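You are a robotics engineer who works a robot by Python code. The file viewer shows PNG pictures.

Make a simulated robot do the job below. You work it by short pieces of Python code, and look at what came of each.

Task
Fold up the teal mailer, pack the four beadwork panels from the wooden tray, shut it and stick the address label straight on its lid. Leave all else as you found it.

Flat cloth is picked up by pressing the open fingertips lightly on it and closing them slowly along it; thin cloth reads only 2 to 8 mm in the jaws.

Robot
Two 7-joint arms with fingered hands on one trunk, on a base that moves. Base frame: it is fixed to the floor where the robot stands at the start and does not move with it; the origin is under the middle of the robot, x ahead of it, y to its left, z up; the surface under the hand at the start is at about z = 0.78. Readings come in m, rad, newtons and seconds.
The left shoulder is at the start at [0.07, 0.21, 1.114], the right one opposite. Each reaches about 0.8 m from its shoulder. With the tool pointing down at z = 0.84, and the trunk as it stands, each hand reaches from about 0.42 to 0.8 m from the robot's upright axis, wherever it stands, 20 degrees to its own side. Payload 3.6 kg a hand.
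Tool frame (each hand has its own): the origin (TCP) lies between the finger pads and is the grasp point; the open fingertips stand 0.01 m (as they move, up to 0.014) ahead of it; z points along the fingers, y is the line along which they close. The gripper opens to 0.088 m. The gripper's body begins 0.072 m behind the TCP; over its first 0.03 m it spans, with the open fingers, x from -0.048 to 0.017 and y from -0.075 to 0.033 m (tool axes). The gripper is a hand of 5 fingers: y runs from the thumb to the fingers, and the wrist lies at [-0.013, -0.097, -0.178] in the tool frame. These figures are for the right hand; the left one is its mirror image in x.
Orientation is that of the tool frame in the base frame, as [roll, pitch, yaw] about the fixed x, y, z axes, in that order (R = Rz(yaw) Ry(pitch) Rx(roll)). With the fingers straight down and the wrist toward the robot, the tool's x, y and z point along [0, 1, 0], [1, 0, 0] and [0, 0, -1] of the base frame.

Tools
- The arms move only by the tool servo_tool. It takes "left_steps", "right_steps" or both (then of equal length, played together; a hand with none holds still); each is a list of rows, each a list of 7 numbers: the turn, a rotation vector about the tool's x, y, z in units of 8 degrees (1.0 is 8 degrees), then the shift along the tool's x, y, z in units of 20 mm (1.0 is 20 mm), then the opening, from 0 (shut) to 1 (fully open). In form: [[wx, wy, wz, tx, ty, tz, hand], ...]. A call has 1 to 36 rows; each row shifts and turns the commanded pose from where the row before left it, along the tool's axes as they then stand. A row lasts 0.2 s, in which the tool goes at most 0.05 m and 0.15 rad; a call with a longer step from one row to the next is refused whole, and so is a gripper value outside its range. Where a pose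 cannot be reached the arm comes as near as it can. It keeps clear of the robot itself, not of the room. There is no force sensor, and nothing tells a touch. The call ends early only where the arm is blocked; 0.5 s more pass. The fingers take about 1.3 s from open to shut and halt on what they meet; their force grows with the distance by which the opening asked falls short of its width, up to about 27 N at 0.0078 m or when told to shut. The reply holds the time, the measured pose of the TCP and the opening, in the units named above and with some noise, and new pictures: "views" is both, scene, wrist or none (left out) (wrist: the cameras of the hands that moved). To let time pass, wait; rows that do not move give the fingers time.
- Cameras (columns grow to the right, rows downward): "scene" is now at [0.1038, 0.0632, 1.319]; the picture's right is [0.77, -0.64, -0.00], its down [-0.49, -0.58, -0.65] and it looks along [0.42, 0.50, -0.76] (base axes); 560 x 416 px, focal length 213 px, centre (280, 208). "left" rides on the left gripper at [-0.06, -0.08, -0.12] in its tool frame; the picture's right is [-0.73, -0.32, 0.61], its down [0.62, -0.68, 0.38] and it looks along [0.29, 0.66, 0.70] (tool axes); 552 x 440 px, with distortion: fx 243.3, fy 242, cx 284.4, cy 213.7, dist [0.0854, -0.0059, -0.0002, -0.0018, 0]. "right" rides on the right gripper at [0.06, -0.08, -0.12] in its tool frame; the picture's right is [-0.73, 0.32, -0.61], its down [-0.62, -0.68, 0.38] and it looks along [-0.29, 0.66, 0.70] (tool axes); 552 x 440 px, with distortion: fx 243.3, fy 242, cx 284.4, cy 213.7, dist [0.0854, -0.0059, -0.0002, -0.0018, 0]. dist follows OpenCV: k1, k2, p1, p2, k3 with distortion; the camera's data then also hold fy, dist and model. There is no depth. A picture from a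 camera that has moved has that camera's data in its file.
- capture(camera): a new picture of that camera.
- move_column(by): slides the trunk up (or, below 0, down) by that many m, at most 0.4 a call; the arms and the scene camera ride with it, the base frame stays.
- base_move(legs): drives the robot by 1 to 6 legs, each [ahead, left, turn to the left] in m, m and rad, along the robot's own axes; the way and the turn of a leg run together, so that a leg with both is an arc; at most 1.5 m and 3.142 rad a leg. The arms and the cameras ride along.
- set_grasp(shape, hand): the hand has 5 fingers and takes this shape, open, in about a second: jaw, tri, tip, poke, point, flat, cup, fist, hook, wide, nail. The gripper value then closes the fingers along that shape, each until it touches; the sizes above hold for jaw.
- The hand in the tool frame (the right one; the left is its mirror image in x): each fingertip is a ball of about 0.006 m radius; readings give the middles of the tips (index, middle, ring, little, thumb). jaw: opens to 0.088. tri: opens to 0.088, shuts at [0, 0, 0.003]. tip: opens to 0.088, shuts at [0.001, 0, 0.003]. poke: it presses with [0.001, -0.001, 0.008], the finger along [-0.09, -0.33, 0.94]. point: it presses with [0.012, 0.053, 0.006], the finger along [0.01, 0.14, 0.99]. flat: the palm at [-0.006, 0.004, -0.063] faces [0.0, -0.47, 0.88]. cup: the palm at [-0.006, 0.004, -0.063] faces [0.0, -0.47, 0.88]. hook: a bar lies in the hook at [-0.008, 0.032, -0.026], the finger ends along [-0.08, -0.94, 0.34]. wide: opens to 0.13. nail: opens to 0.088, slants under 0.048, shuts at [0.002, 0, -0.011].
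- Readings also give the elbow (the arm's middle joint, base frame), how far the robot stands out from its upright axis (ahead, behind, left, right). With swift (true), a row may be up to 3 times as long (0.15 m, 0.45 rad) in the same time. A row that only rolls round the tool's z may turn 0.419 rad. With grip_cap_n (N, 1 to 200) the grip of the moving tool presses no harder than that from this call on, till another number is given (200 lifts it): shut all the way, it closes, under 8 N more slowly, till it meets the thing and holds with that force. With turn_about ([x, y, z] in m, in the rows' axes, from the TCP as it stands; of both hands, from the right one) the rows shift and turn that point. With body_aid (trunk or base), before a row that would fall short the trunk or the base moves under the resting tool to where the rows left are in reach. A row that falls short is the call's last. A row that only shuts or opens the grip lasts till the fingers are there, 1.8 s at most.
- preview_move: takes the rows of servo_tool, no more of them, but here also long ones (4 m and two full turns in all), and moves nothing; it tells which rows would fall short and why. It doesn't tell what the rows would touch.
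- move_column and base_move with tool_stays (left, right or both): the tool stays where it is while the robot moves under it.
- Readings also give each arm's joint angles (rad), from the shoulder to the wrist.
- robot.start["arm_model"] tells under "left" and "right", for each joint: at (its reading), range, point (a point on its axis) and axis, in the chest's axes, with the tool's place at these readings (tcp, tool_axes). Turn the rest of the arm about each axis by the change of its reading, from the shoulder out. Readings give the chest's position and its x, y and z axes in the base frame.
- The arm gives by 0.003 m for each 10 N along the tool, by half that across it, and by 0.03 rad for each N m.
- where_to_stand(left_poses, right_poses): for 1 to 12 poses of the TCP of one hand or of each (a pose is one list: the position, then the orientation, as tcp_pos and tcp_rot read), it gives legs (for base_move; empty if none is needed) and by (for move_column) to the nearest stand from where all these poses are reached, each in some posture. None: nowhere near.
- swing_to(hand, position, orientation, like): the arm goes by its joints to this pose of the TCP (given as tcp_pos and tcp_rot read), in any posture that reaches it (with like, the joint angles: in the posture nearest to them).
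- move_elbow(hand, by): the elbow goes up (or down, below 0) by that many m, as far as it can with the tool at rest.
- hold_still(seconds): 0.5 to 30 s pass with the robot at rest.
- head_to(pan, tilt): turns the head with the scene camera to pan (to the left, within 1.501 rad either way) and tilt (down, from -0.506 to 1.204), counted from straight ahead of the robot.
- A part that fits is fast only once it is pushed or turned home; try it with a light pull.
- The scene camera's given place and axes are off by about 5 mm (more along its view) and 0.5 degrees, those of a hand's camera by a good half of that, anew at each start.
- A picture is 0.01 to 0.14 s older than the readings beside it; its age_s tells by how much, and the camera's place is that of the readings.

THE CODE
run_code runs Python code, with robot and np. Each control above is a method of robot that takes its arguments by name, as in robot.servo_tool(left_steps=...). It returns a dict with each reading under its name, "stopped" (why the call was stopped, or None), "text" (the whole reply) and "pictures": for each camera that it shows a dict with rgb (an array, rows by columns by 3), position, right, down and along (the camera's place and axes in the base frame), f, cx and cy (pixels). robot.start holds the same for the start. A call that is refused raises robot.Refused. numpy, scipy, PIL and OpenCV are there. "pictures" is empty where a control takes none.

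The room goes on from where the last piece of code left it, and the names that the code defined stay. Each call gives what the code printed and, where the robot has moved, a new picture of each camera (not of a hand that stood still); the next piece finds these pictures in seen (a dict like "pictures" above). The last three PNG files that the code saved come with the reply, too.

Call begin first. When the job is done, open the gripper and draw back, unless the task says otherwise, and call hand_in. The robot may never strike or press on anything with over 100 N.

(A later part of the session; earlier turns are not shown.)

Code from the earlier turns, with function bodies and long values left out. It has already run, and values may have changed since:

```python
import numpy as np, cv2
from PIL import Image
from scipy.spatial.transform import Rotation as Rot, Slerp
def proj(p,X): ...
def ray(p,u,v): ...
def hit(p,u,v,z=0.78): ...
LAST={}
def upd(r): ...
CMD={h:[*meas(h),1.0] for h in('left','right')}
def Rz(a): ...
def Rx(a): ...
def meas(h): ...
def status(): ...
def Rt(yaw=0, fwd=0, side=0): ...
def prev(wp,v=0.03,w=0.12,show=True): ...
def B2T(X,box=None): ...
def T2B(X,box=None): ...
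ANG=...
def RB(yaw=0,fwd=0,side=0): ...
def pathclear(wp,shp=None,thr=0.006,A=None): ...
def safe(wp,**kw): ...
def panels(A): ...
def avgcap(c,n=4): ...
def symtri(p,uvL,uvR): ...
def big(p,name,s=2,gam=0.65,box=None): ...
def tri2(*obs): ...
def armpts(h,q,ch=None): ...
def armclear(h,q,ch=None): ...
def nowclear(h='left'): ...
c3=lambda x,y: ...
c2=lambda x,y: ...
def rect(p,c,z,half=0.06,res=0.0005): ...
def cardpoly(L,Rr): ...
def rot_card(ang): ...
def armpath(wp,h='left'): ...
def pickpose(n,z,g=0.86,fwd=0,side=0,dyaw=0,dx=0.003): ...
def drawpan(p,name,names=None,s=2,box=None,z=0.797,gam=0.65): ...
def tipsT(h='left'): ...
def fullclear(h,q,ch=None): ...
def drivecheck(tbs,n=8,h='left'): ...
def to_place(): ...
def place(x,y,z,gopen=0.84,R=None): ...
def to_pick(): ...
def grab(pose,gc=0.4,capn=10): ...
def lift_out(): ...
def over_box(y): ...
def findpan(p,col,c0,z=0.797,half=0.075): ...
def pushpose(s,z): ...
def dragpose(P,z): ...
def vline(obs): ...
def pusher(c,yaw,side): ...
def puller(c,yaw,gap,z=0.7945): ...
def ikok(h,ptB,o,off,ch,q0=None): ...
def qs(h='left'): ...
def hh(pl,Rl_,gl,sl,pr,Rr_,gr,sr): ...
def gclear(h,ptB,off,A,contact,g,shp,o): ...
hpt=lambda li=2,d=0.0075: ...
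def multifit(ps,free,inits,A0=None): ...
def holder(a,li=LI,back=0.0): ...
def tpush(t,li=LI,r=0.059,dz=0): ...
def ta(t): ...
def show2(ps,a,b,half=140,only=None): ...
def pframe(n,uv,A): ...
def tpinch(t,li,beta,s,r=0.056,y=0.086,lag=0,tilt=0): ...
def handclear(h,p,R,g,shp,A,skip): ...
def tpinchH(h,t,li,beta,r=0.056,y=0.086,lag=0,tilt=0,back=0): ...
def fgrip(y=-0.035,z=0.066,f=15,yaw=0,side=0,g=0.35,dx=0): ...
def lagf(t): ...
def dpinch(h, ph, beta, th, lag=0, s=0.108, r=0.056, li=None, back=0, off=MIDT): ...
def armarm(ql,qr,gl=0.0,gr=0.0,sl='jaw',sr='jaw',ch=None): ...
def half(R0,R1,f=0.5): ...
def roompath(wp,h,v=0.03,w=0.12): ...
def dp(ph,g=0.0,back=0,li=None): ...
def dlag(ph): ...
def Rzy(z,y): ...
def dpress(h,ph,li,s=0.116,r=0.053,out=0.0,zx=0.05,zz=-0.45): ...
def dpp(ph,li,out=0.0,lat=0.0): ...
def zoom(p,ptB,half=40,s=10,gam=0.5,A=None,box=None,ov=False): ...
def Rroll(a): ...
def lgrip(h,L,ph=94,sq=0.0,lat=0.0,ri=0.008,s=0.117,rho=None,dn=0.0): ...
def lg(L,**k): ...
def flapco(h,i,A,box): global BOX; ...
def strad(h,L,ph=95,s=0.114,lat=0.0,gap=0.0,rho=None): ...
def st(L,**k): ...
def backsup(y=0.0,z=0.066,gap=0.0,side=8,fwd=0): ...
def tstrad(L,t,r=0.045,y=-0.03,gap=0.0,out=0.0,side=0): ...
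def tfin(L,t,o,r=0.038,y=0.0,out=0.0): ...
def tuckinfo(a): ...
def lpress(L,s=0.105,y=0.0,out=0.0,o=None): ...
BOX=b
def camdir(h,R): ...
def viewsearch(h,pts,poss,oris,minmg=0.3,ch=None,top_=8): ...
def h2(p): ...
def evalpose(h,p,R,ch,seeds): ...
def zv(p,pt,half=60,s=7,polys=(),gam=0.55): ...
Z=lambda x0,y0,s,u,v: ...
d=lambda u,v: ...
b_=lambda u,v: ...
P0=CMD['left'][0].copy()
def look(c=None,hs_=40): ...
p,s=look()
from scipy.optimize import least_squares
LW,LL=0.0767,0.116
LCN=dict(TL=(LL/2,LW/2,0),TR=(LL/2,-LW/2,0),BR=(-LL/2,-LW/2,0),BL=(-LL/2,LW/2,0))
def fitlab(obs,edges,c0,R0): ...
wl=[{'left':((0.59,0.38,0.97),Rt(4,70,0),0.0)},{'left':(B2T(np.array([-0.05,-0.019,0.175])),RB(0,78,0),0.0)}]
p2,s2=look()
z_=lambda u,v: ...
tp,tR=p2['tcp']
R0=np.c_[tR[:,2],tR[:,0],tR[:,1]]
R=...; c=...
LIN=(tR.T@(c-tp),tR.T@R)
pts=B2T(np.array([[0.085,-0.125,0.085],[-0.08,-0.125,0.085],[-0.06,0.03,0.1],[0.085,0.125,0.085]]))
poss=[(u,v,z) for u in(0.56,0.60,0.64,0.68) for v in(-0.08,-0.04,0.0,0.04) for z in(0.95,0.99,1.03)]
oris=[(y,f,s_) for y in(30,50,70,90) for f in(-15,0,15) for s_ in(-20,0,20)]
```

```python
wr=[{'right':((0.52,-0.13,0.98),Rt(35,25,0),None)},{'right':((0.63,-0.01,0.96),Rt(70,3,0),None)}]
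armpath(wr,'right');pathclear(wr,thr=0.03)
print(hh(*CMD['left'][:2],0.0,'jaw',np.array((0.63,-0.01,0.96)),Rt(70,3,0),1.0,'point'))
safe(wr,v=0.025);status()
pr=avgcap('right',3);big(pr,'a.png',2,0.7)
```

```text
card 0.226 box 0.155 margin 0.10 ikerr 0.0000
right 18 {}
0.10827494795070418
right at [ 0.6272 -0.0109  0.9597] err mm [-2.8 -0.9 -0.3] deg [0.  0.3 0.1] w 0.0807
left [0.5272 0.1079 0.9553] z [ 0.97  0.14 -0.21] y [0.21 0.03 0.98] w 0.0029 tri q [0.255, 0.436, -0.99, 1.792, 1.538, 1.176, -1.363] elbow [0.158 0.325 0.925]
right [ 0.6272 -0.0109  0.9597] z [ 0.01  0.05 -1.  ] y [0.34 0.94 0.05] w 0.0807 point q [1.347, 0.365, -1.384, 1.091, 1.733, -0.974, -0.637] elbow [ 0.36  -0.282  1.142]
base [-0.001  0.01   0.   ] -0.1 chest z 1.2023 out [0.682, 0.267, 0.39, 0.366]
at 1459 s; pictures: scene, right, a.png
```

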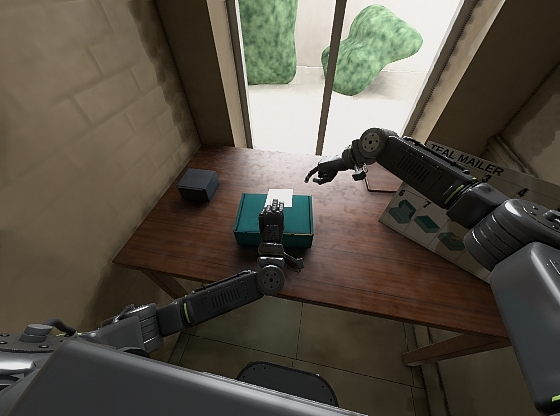

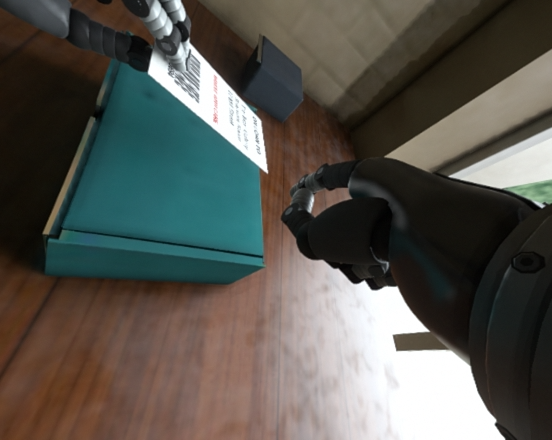

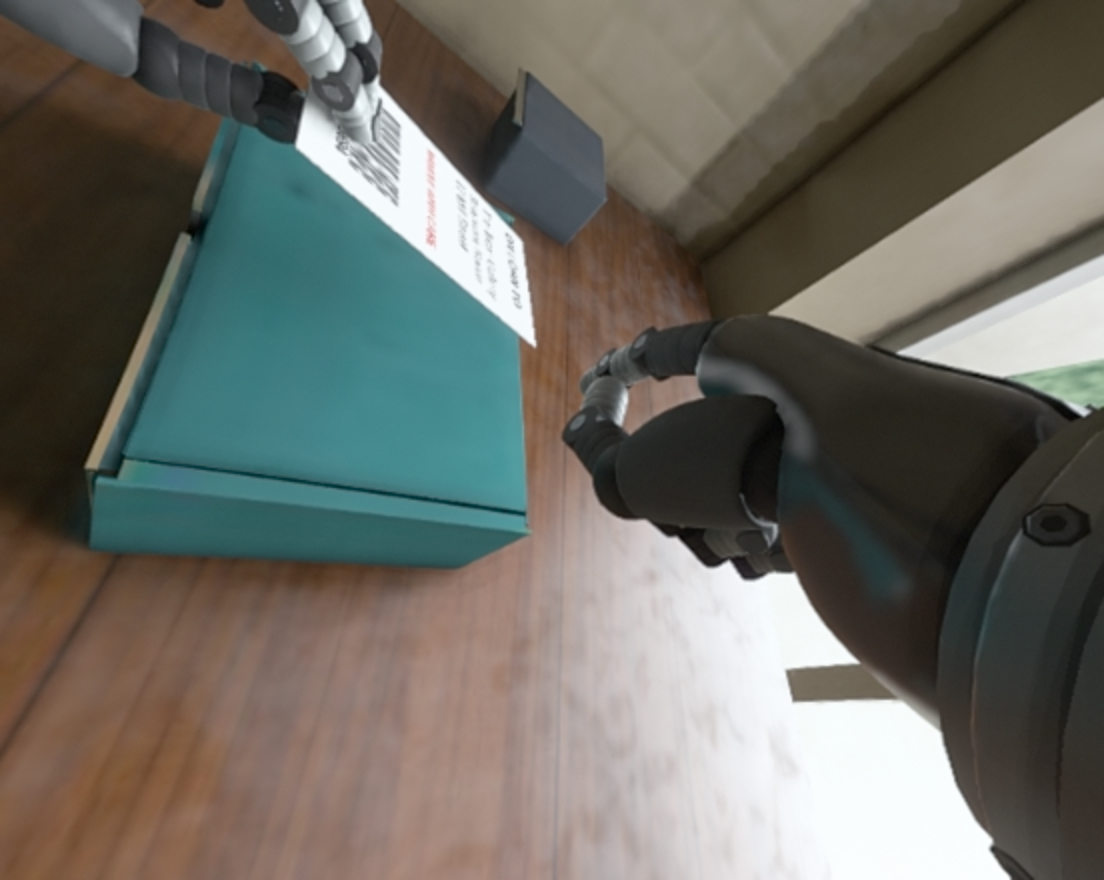

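```python
LIDZ=0.0845
def labpose(pitch,gap,yaw=0.0,xf=0.060,y=-0.019,roll=0.0):
    Rl=Rz(BOX['yaw']+yaw)@Rot.from_euler('y',pitch,degrees=True).as_matrix()@Rx(roll)
    c=B2T(np.array([xf,y,LIDZ+gap]))-Rl@np.array([LL/2,0,0])
    Rh=Rl@LIN[1].T
    return c-Rh@LIN[0],Rh,c,Rl
p_,R_,c_,Rl_=labpose(20,0.008)
print(p_,np.round(R_,3))
wl=[{'left':(p_,R_,0.0)}];roompath(wl,'left');pathclear(wl,shp='jaw',thr=0.03);safe(wl,v=0.008,w=0.03)
def labnow():
    tp,tR=meas('left');c=tp+tR@LIN[0];R=tR@LIN[1];return np.array([c+R@np.array(LCN[n]) for n in LCN])
LIDP=B2T(np.array([[0.082,-0.1125,LIDZ],[-0.078,-0.1125,LIDZ],[-0.078,0.1125,LIDZ],[0.082,0.1125,LIDZ]]))
pr=avgcap('right',3);Image.fromarray(zv(pr,B2T(np.array([0,-0.02,0.085])),130,4,[labnow(),LIDP],0.7)).save('a.png')
pl=avgcap('left',3);Image.fromarray(zv(pl,meas('left')[0]+[0.04,0,-0.01],100,5,[labnow(),LIDP],0.6)).save('b.png')
ps=avgcap('scene',3);Image.fromarray(zv(ps,B2T(np.array([0,-0.0,0.085])),48,10,[labnow(),LIDP],0.9)).save('c.png')
print(np.round(T2B(labnow()),4))
```

```text
[0.53984974 0.10638105 0.90608668] [[-0.155  0.251  0.955]
 [ 0.987  0.004  0.159]
 [ 0.036  0.968 -0.249]]
left wall 0.275 dispenser 0.291 table 0.032
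left 4 {'thumb-front': (24, 3), 'thenar-front': (25, 3), 'thumb-lid': (26, 3), 'thumb-tuck': (26, 3), 'thenar-lid': (28, 3), 'thenar-tuck': (28, 3)}
left at [0.5403 0.1078 0.906 ] err mm [ 0.5  1.4 -0.1] deg [-0.2  0.1  0.2] w 0.0039
[[ 0.0605  0.021   0.0921]
 [ 0.0608 -0.0557  0.0924]
 [-0.0482 -0.056   0.1322]
 [-0.0485  0.0207  0.132 ]]
at 1462 s; pictures: scene, left, a.png, b.png, c.png
```

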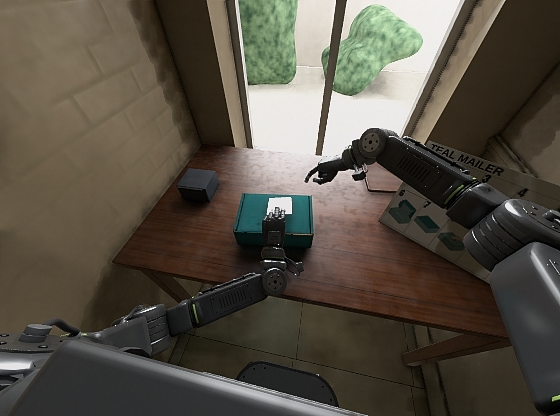

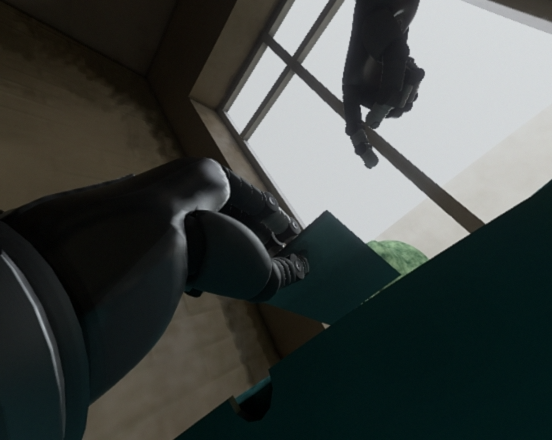

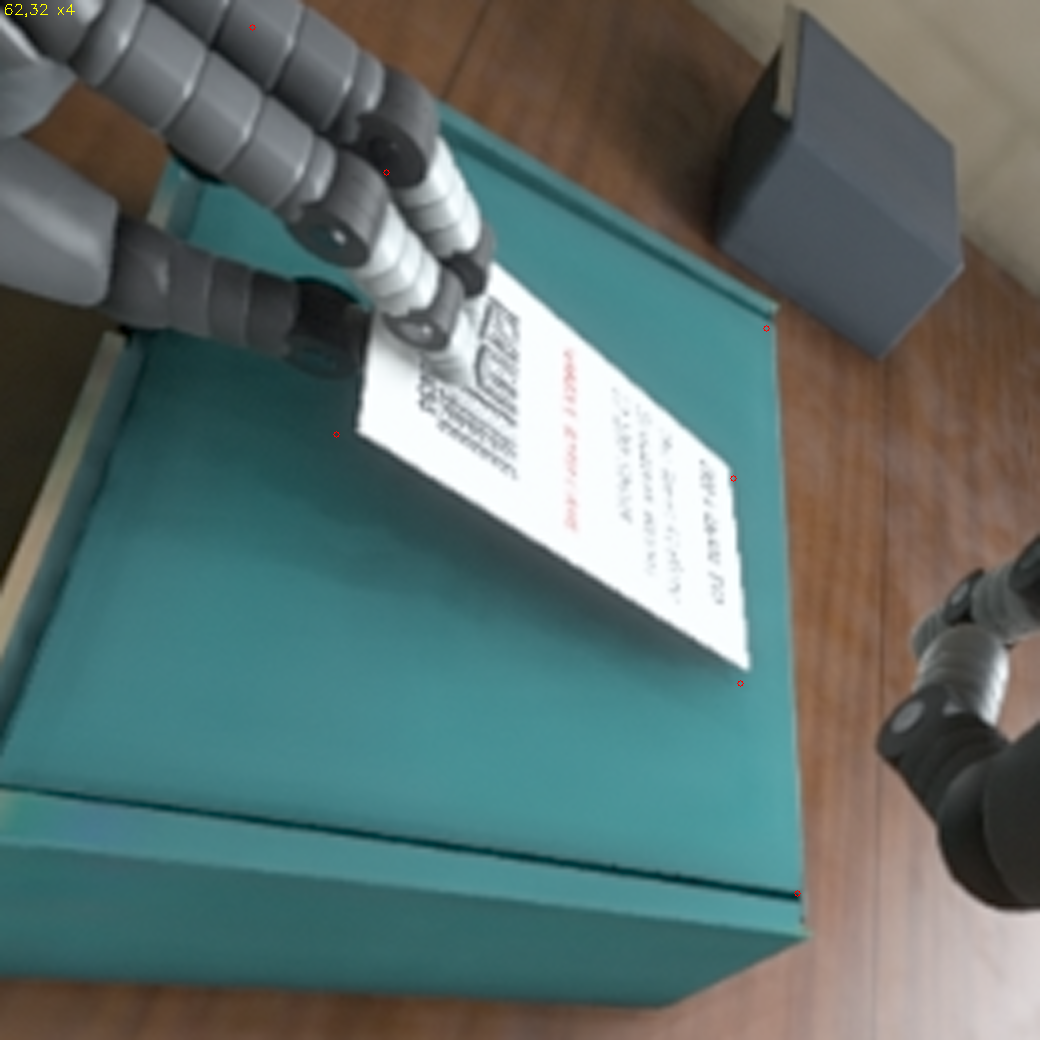

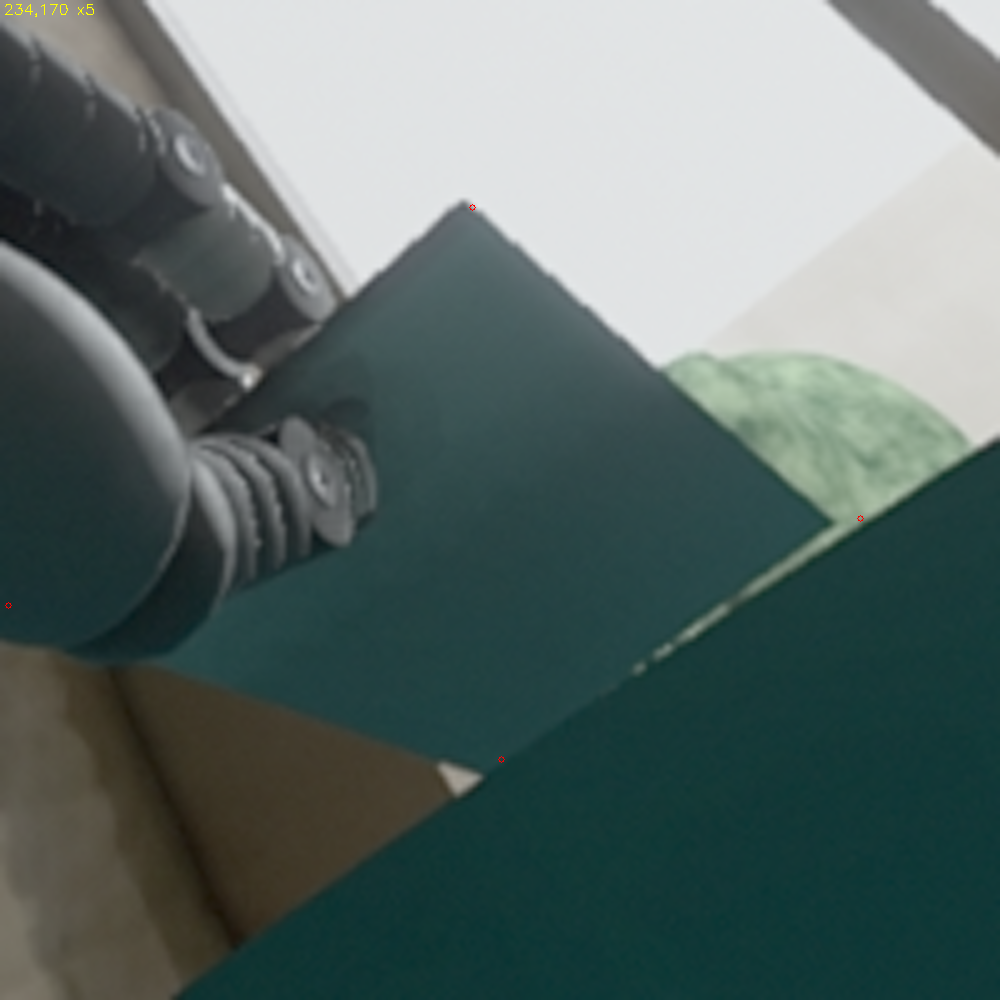

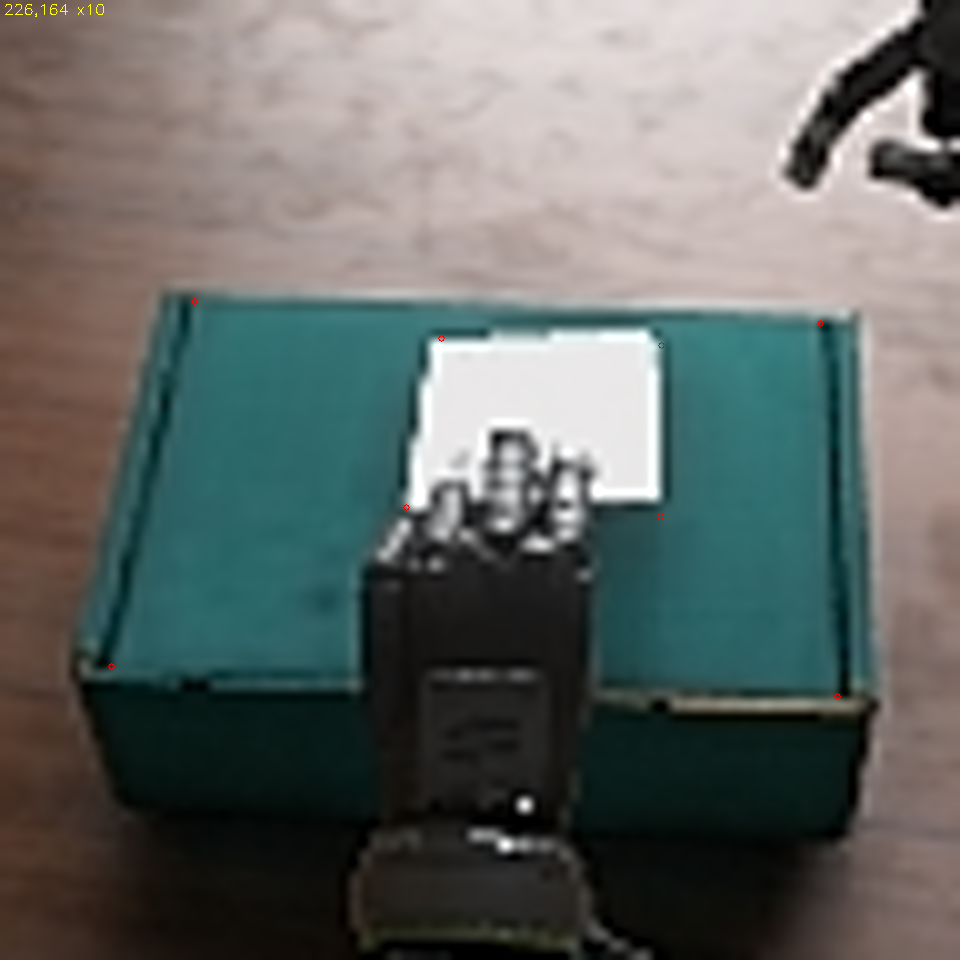

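```python
zr=lambda u,v:np.array(Z(62,32,4,u,v));zl=lambda u,v:np.array(Z(234,170,5,u,v));zs=lambda u,v:np.array(Z(226,164,10,u,v))
tp,tR=meas('left');c0=tp+tR@LIN[0];R0=tR@LIN[1]
oL=[(pl,'BR',zl(467,201)),(pl,'TR',zl(834,523))];eL=[(pl,('TL','BL'),zl(440,762)),(pl,('TL','BL'),zl(170,668)),(pl,('BR','BL'),zl(250,395)),(pl,('TL','TR'),zl(640,665))]
oR=[(pr,'BR',zr(358,432)),(pr,'TR',zr(749,670)),(pr,'TL',zr(731,466))];eR=[(pr,('TL','BL'),zr(497,265)),(pr,('BR','BL'),zr(372,315))]
oS=[(ps,'TL',zs(430,340)),(ps,'TR',zs(657,329)),(ps,'BR',zs(662,500)),(ps,'BL',zs(405,510))]
for nm,o,e in[('L',oL,eL),('R',oR,eR),('LR',oL+oR,eL+eR),('all',oL+oR+oS,eL+eR)]:
    c,R=fitlab(o,e,c0,R0);print(nm,np.round(T2B(c),4),np.round(Rot.from_matrix(Rz(-BOX['yaw'])@R).as_euler('ZYX',degrees=True),1),'far z',np.round([T2B(c+R@np.array(LCN[n]))[2] for n in('TL','TR')],4))
for nm,p,pts in[('right',pr,[zr(0,788),zr(400,838),zr(800,897),zr(788,600),zr(777,330)]),('scene',ps,[zs(845,692),zs(830,318),zs(188,298),zs(103,665)])]:
    X=np.array([T2B(hit(p,*uv,z=0.78+LIDZ)) for uv in pts]);print(nm,np.round(X[:,:2],4).tolist())
```

```text
res [ 0.  0. -0. -0. -0.  0. -0. -0.]
L [ 0.0075 -0.0153  0.1126] [ 2.  20.5 -2.7] far z [0.0906 0.094 ]
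res [ 0.   0.1  0.  -0.1 -0.   0.2 -0.1  0.1]
R [ 0.0075 -0.0138  0.1121] [ 2.2 20.4 -0.9] far z [0.0914 0.0925]
res [-0.1  0.5 -0.3  0.6  0.2 -0.1  0.5  0.2 -0.4  0.7 -0.2 -0.4 -0.4  0.4
  0.5  0.3]
LR [ 0.0072 -0.015   0.1128] [ 2.2 20.5 -1.9] far z [0.0914 0.0937]
res [-0.   0.4 -0.3  0.5  0.3 -0.1  0.6  0.3 -0.3  0.8 -0.1  0.2 -0.8  0.8
 -0.3  0.4 -0.1 -0.1 -0.3 -0.4 -0.4  0.4  0.6  0.3]
all [ 0.0072 -0.0151  0.1128] [ 2.1 20.4 -1.9] far z [0.0914 0.0938]
right [[-0.0768, -0.1143], [-0.0173, -0.1134], [0.0828, -0.1133], [0.0842, -0.0125], [0.0867, 0.115]]
scene [[-0.0762, -0.1149], [0.0849, -0.1159], [0.0838, 0.1151], [-0.0776, 0.1152]]
at 1462 s; pictures: none, as the robot has not moved
```

```python
LIN=(tR.T@(c-tp),tR.T@R)
p_,R_,c_,Rl_=labpose(20,0.003,xf=0.0615,y=-0.0202,roll=0)
print(p_,np.round(Rot.from_matrix(R_@CMD['left'][1].T).as_rotvec(degrees=True),1))
safe([{'left':(p_,R_,0.0)}],v=0.003,w=0.015)
def look3():
    global pr,pl,ps
    pr=avgcap('right',3);Image.fromarray(zv(pr,B2T(np.array([0,-0.02,0.085])),100,5,[labnow(),LIDP],0.7)).save('a.png')
    pl=avgcap('left',3);Image.fromarray(zv(pl,meas('left')[0]+[0.04,0,-0.01],100,5,[labnow()],0.6)).save('b.png')
    ps=avgcap('scene',3);Image.fromarray(zv(ps,B2T(np.array([0,-0.0,0.085])),48,10,[labnow(),LIDP],0.9)).save('c.png')
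    print(np.round(T2B(labnow()),4))
look3()
```

```text
[0.5403487  0.1043725  0.90009518] [ 1.7 -0.1 -2.6]
left at [0.5408 0.1053 0.8994] err mm [ 0.5  0.9 -0.7] deg [0.1 0.3 0.2] w 0.0039
[[ 0.0619  0.0194  0.0865]
 [ 0.0621 -0.0573  0.0862]
 [-0.0467 -0.0578  0.1264]
 [-0.047   0.0189  0.1267]]
at 1463 s; pictures: scene, left, a.png, b.png, c.png
```

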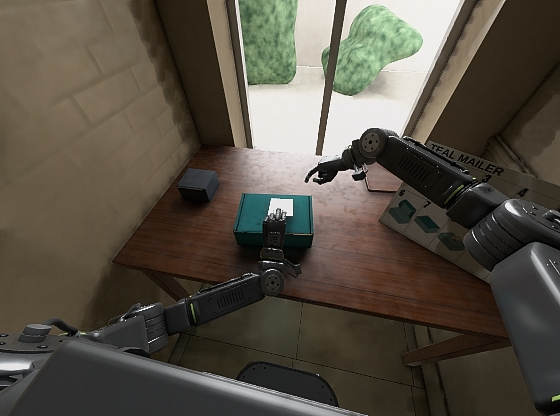

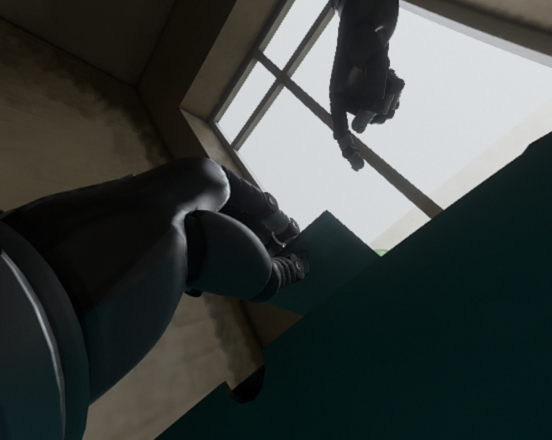

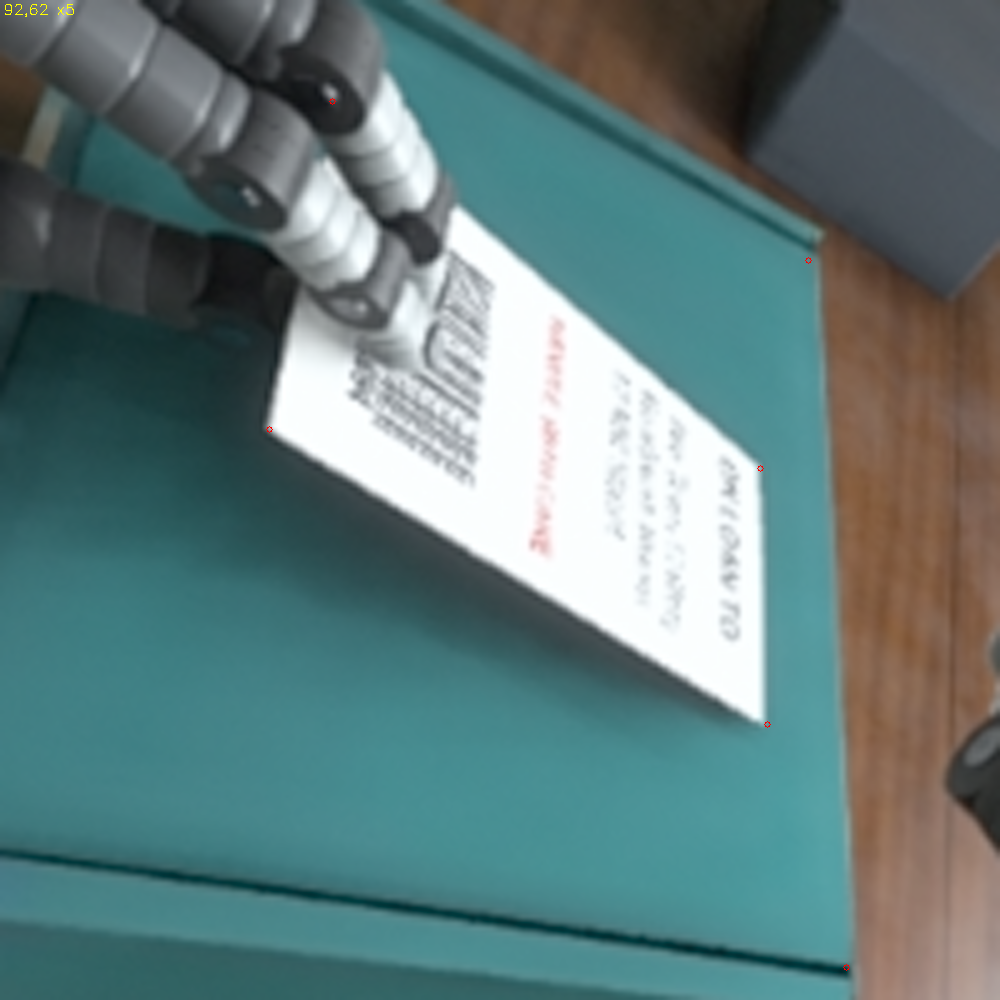

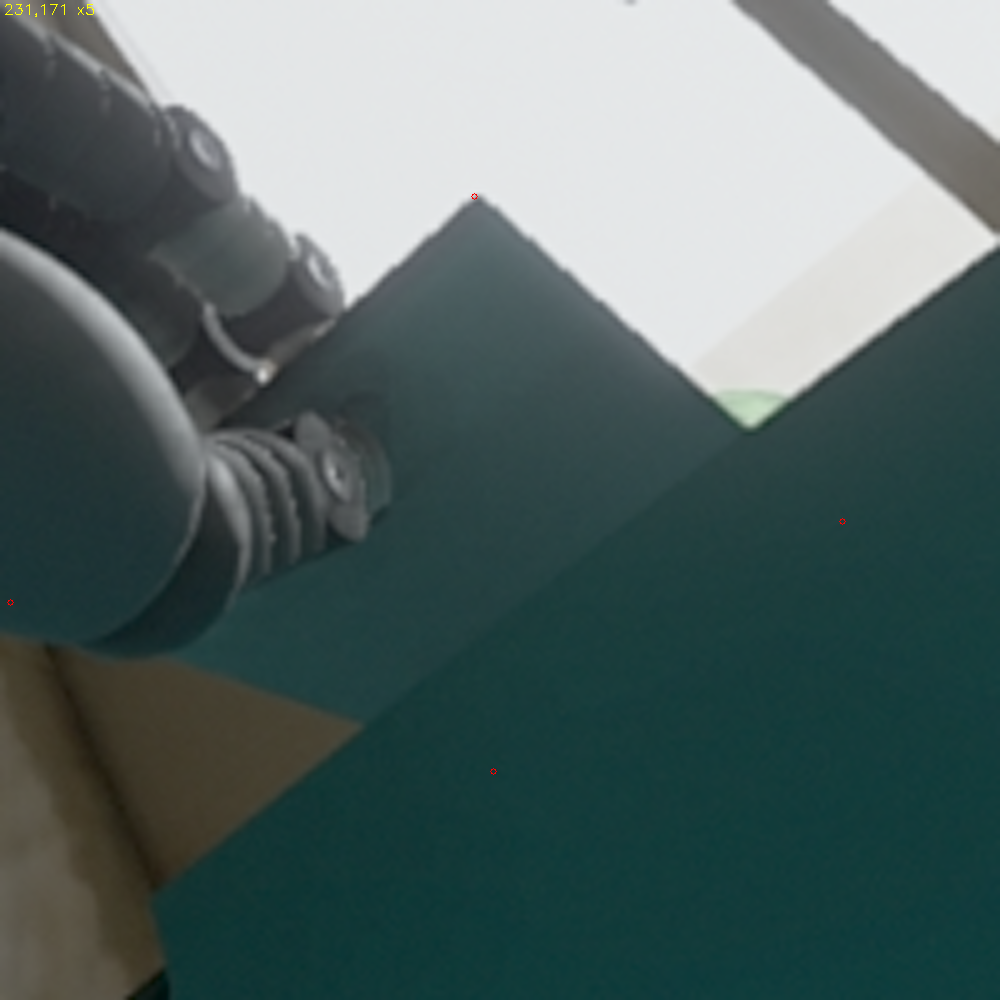

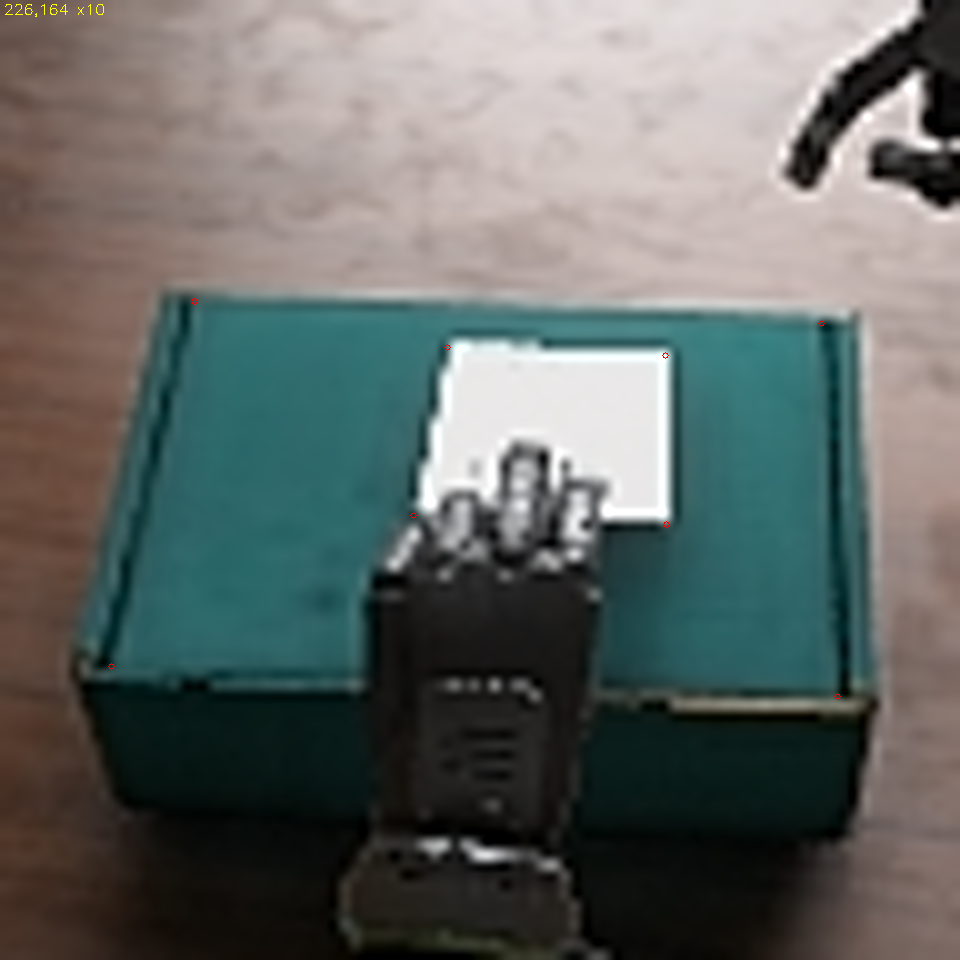

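```python
X,r_=tri2((pl,Z(231,171,5,335,472)),(pr,Z(92,62,5,233,325)));tp,tR=meas('left');print('disc',np.round(T2B(X),4),r_,'tool',np.round(tR.T@(X-tp),4))
for uv in[(235,347),(120,312),(20,285)]:
    o,d=ray(pr,*Z(92,62,5,*uv));ob=T2B(o);db=Rz(-BOX['yaw'])@d;t=(-0.019-0.004-ob[1])/db[1];print('thumb silhouette',np.round(ob+t*db,4))
print('tcp B',np.round(T2B(tp),4))
Rh=CMD['left'][1].copy()
def pinchpos(pitch,xf=0.0615,y=-0.0202):
    Rl=Rz(BOX['yaw'])@Rot.from_euler('y',pitch,degrees=True).as_matrix()
    c=B2T(np.array([xf,y,LIDZ+0.001]))-Rl@np.array([LL/2,0,0])
    return c-Rl@(LIN[1].T@LIN[0])
for a in(20,15,12,10): print(a,np.round(pinchpos(a),4))
# ease the hand's pitch so that the wrist keeps clear of the table edge
Rh2=Rot.from_rotvec(np.radians(3)*(Rz(BOX['yaw'])@np.array([0,1,0]))).as_matrix()@Rh
wl=[{'left':(pinchpos(18),Rh,0.0)},{'left':(pinchpos(14),Rh2,0.0)}];roompath(wl,'left');pathclear(wl,shp='jaw',thr=0.03)
```

```text
disc [-0.0525 -0.0275  0.1114] [0.0011, 0.0011] tool [-0.0072 -0.0113 -0.0136]
thumb silhouette [-0.0514 -0.023   0.1031]
thumb silhouette [-0.0669 -0.023   0.1009]
thumb silhouette [-0.0792 -0.023   0.0983]
tcp B [-0.0363 -0.0213  0.1194]
20 [0.5403 0.1044 0.8981]
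15 [0.5379 0.104  0.8894]
12 [0.5368 0.1039 0.8841]
10 [0.5362 0.1038 0.8805]
left wall 0.277 dispenser 0.290 table 0.020
left 2 {'thumb-front': (8, 1), 'thumb-lid': (9, 1), 'thenar-front': (10, 1), 'thumb-tuck': (10, 1), 'thenar-lid': (13, 1), 'thenar-tuck': (13, 1), 'wrist-table': (20, 0), 'index-lid': (21, 1), 'middle-lid': (22, 1), 'ring-lid': (23, 1), 'little-lid': (28, 1)}
at 1463 s; pictures: none, as the robot has not moved
```

```python
Ry_=lambda a:Rot.from_rotvec(np.radians(a)*(Rz(BOX['yaw'])@np.array([0,1,0]))).as_matrix()
Rh2=Ry_(6)@Rh
wl=[{'left':(pinchpos(18),Rh,0.0)},{'left':(pinchpos(15),Ry_(3)@Rh,0.0)},{'left':(pinchpos(12),Rh2,0.0)}];roompath(wl,'left');pathclear(wl,shp='jaw',thr=0.012)
safe(wl,v=0.002,w=0.015)
TGT=B2T(np.array([[0.0615,-0.019+LW/2,LIDZ],[0.0615,-0.019-LW/2,LIDZ],[0.0615-LL,-0.019-LW/2,LIDZ],[0.0615-LL,-0.019+LW/2,LIDZ]]))
def look2(left=True):
    global pr,pl,ps
    pr=avgcap('right',3);Image.fromarray(zv(pr,B2T(np.array([-0.005,-0.02,0.085])),100,5,[TGT,LIDP],0.7)).save('a.png')
    if left: pl=avgcap('left',3);Image.fromarray(zv(pl,meas('left')[0]+[0.02,0,-0.0],70,6,[],0.5)).save('b.png')
    ps=avgcap('scene',3);Image.fromarray(zv(ps,B2T(np.array([0,-0.0,0.085])),48,10,[TGT,LIDP],0.9)).save('c.png')
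look2();print(LAST['left_fingertips'])
```

```text
left wall 0.277 dispenser 0.290 table 0.020
left 3 {'thumb-lid': (6, 2), 'thumb-front': (7, 2), 'thumb-tuck': (8, 2), 'thenar-front': (9, 2)}
left at [0.537  0.1053 0.8846] err mm [0.2 1.4 0.5] deg [-0.1  0.   0.1] w 0.0037
[[-0.0066, 0.0063, 0.0017], [0.008, 0.0047, 0.0024], [0.0208, -0.0026, -0.0548], [0.0313, -0.0045, -0.0593], [-0.0008, -0.004, 0.0014]]
at 1465 s; pictures: scene, left, a.png, b.png, c.png
```

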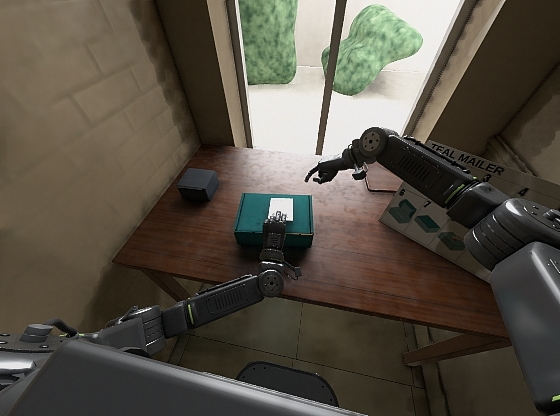

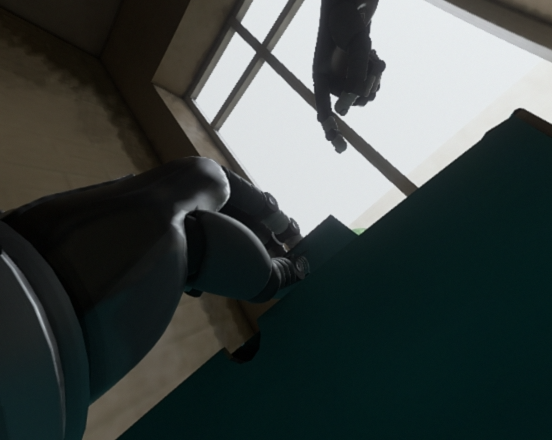

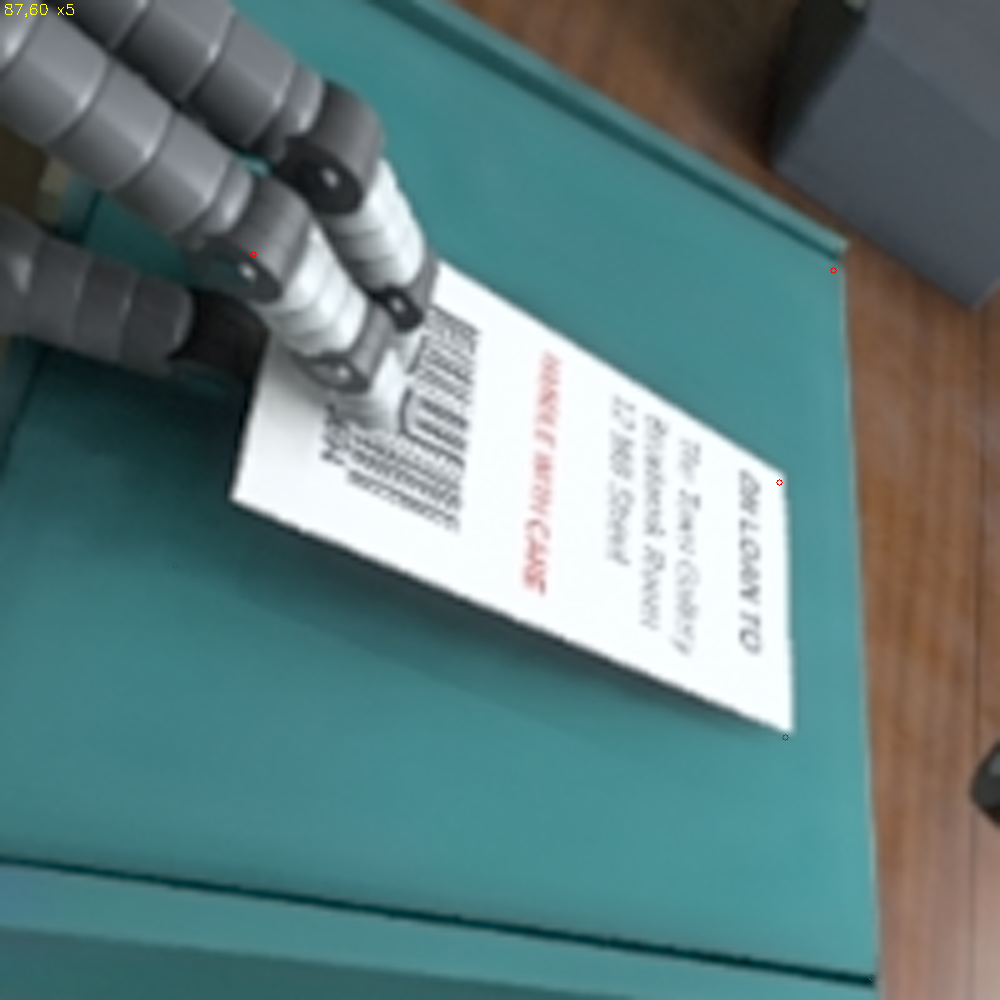

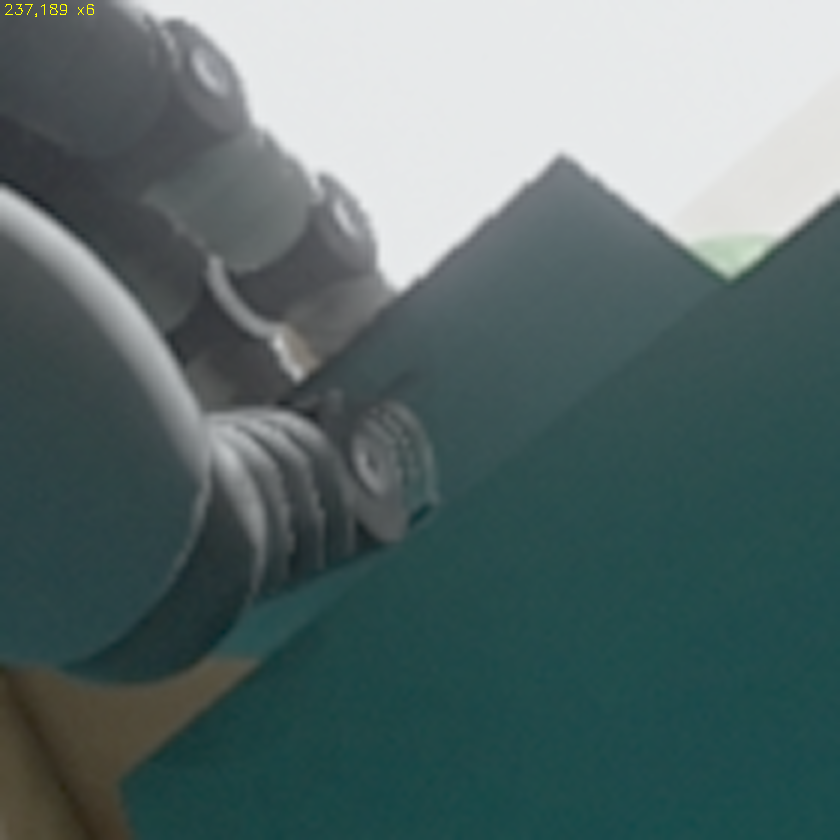

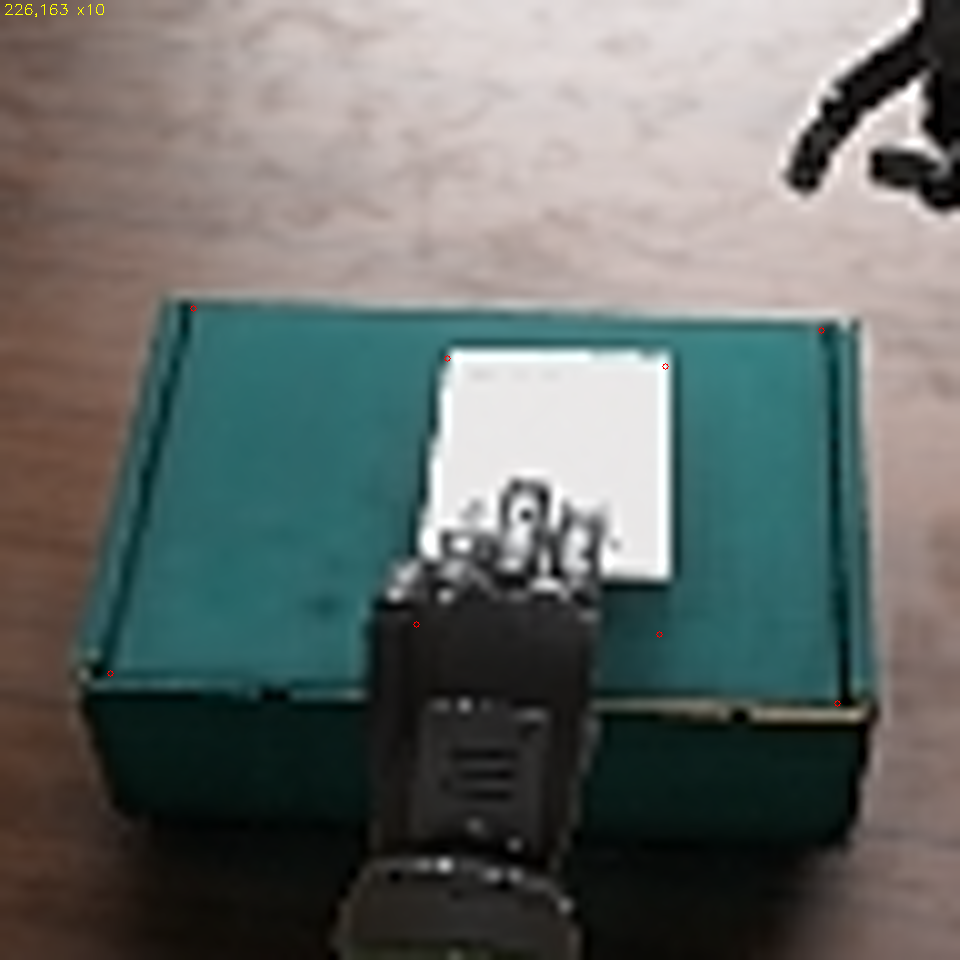

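```python
PL0=CMD['left'][0].copy();yv=CMD['left'][1][:,1]
safe([{'left':(PL0+yv*0.0075,None,0.15),'n':3},{'left':(None,None,0.15),'n':2}],v=0.003)
look2();print(LAST['left_fingertips'])
```

```text
left at [0.5396 0.1047 0.893 ] err mm [0.2 1.  1.9] deg [-0.1  0.1  0.1] w 0.0114
[[-0.0067, 0.0114, 0.0032], [0.0069, 0.0117, 0.0033], [0.0205, -0.0054, -0.0481], [0.0303, -0.0074, -0.053], [0.0, -0.0138, 0.0029]]
at 1467 s; pictures: scene, left, a.png, b.png, c.png
```

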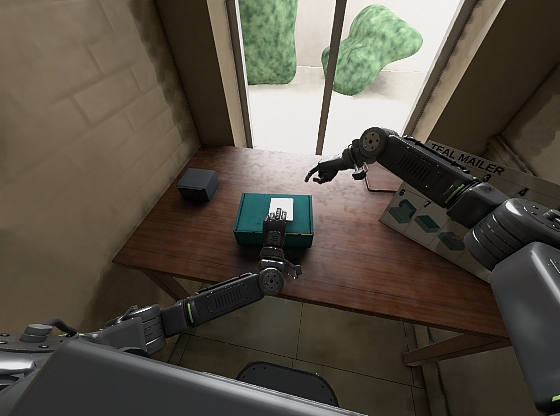

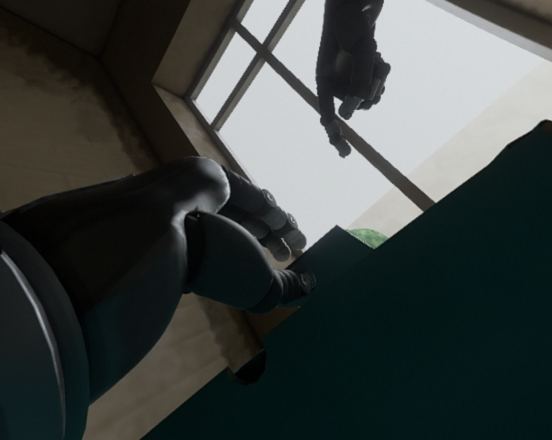

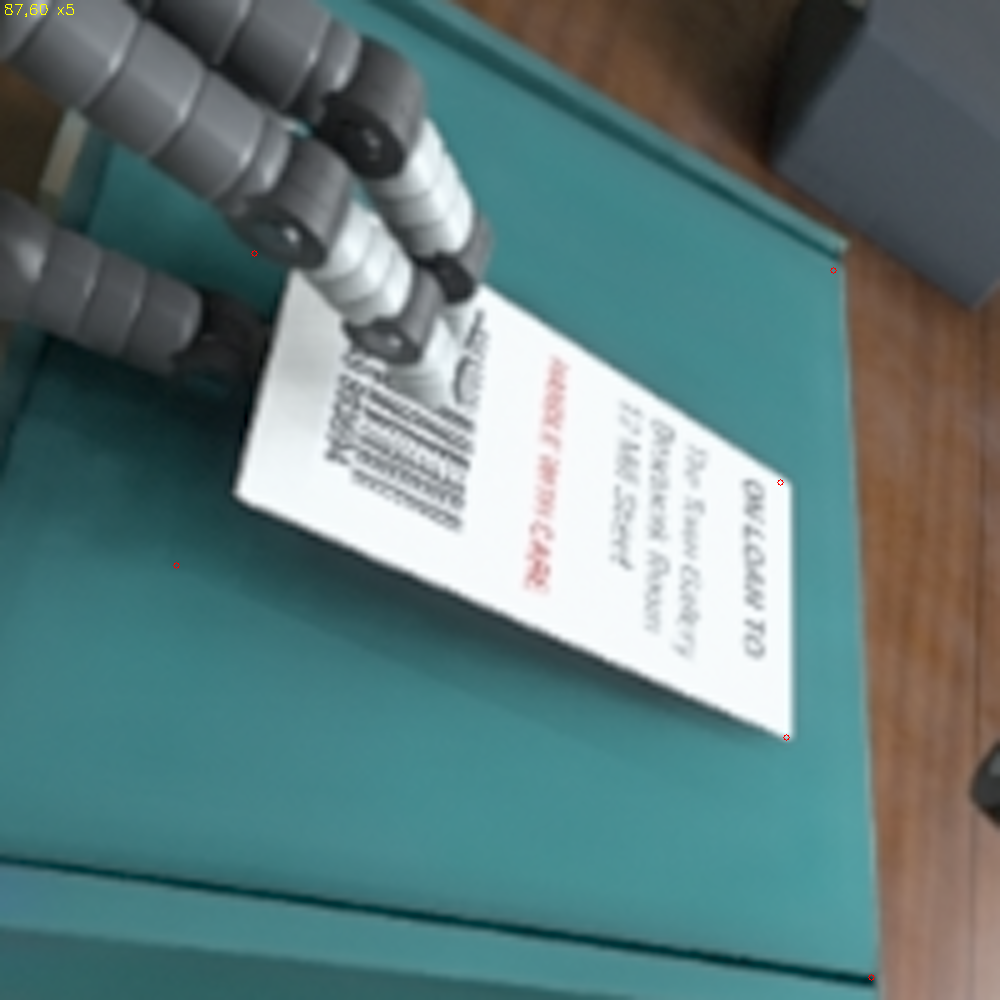

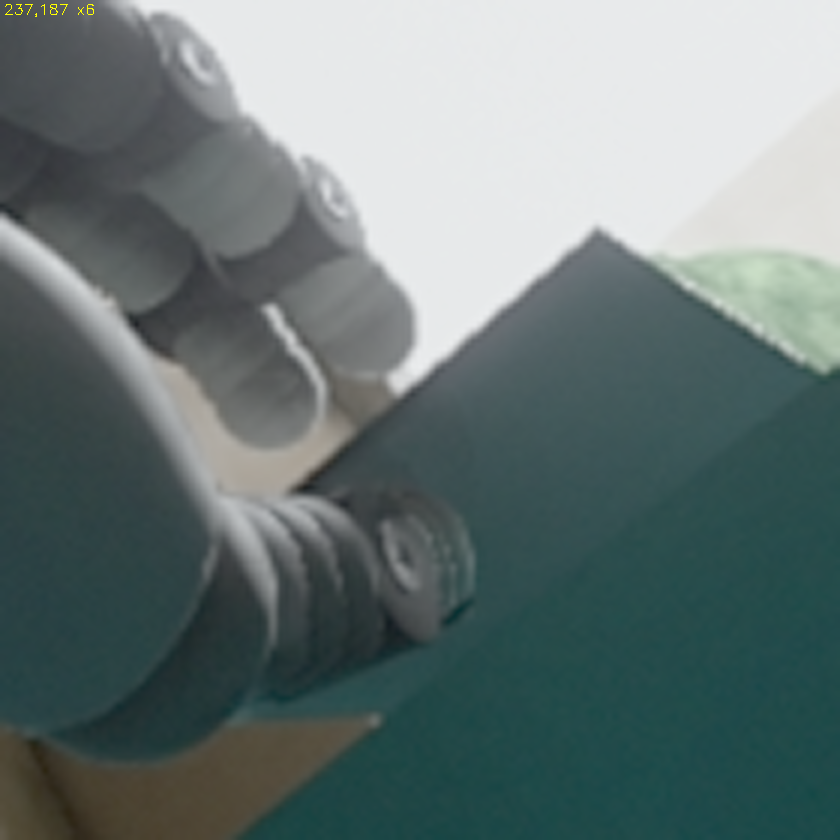

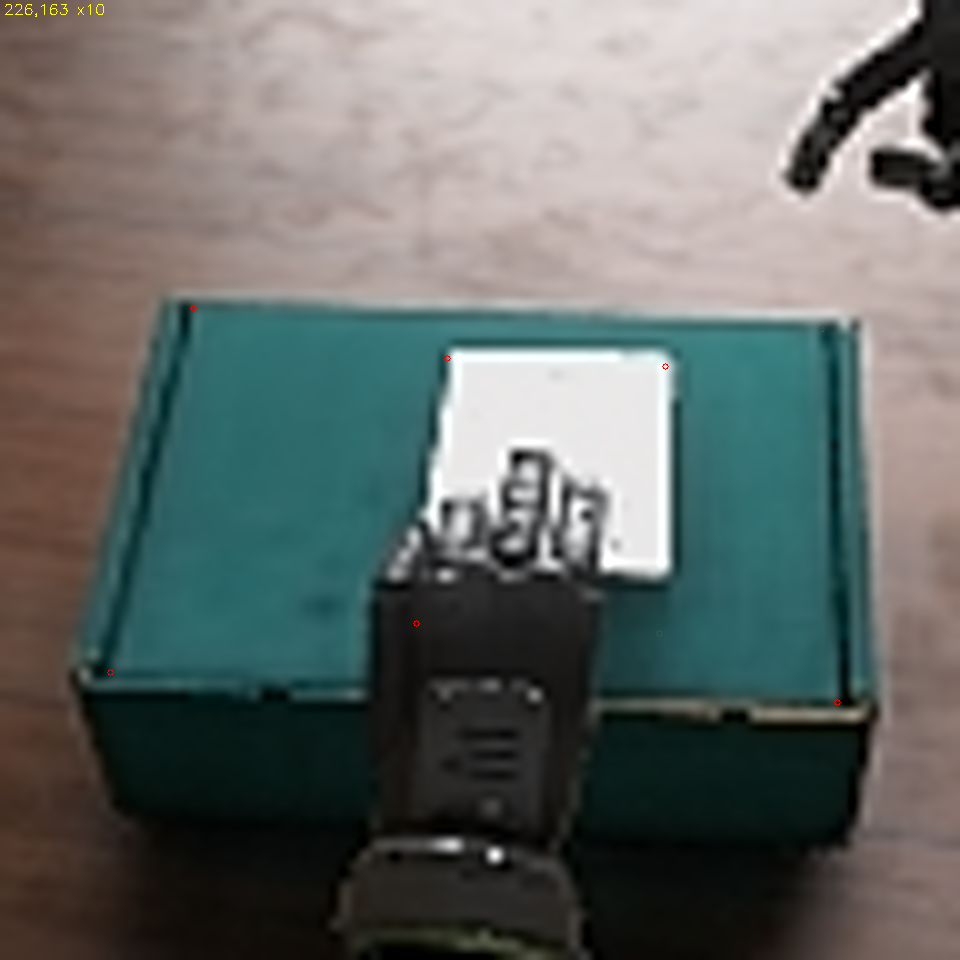

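```python
xb=Rz(BOX['yaw'])@np.array([1.0,0,0]);PL1=CMD['left'][0].copy()
safe([{'left':(PL1+[0,0,-0.003],None,0.15)},{'left':(PL1+[0,0,-0.003]-xb*0.005,None,0.15)}],v=0.005)
look2()
```

```text
left at [0.535  0.1044 0.8883] err mm [0.5 1.5 0.2] deg [-0.1  0.1  0.1] w 0.0127
at 1468 s; pictures: scene, left, a.png, b.png, c.png
```

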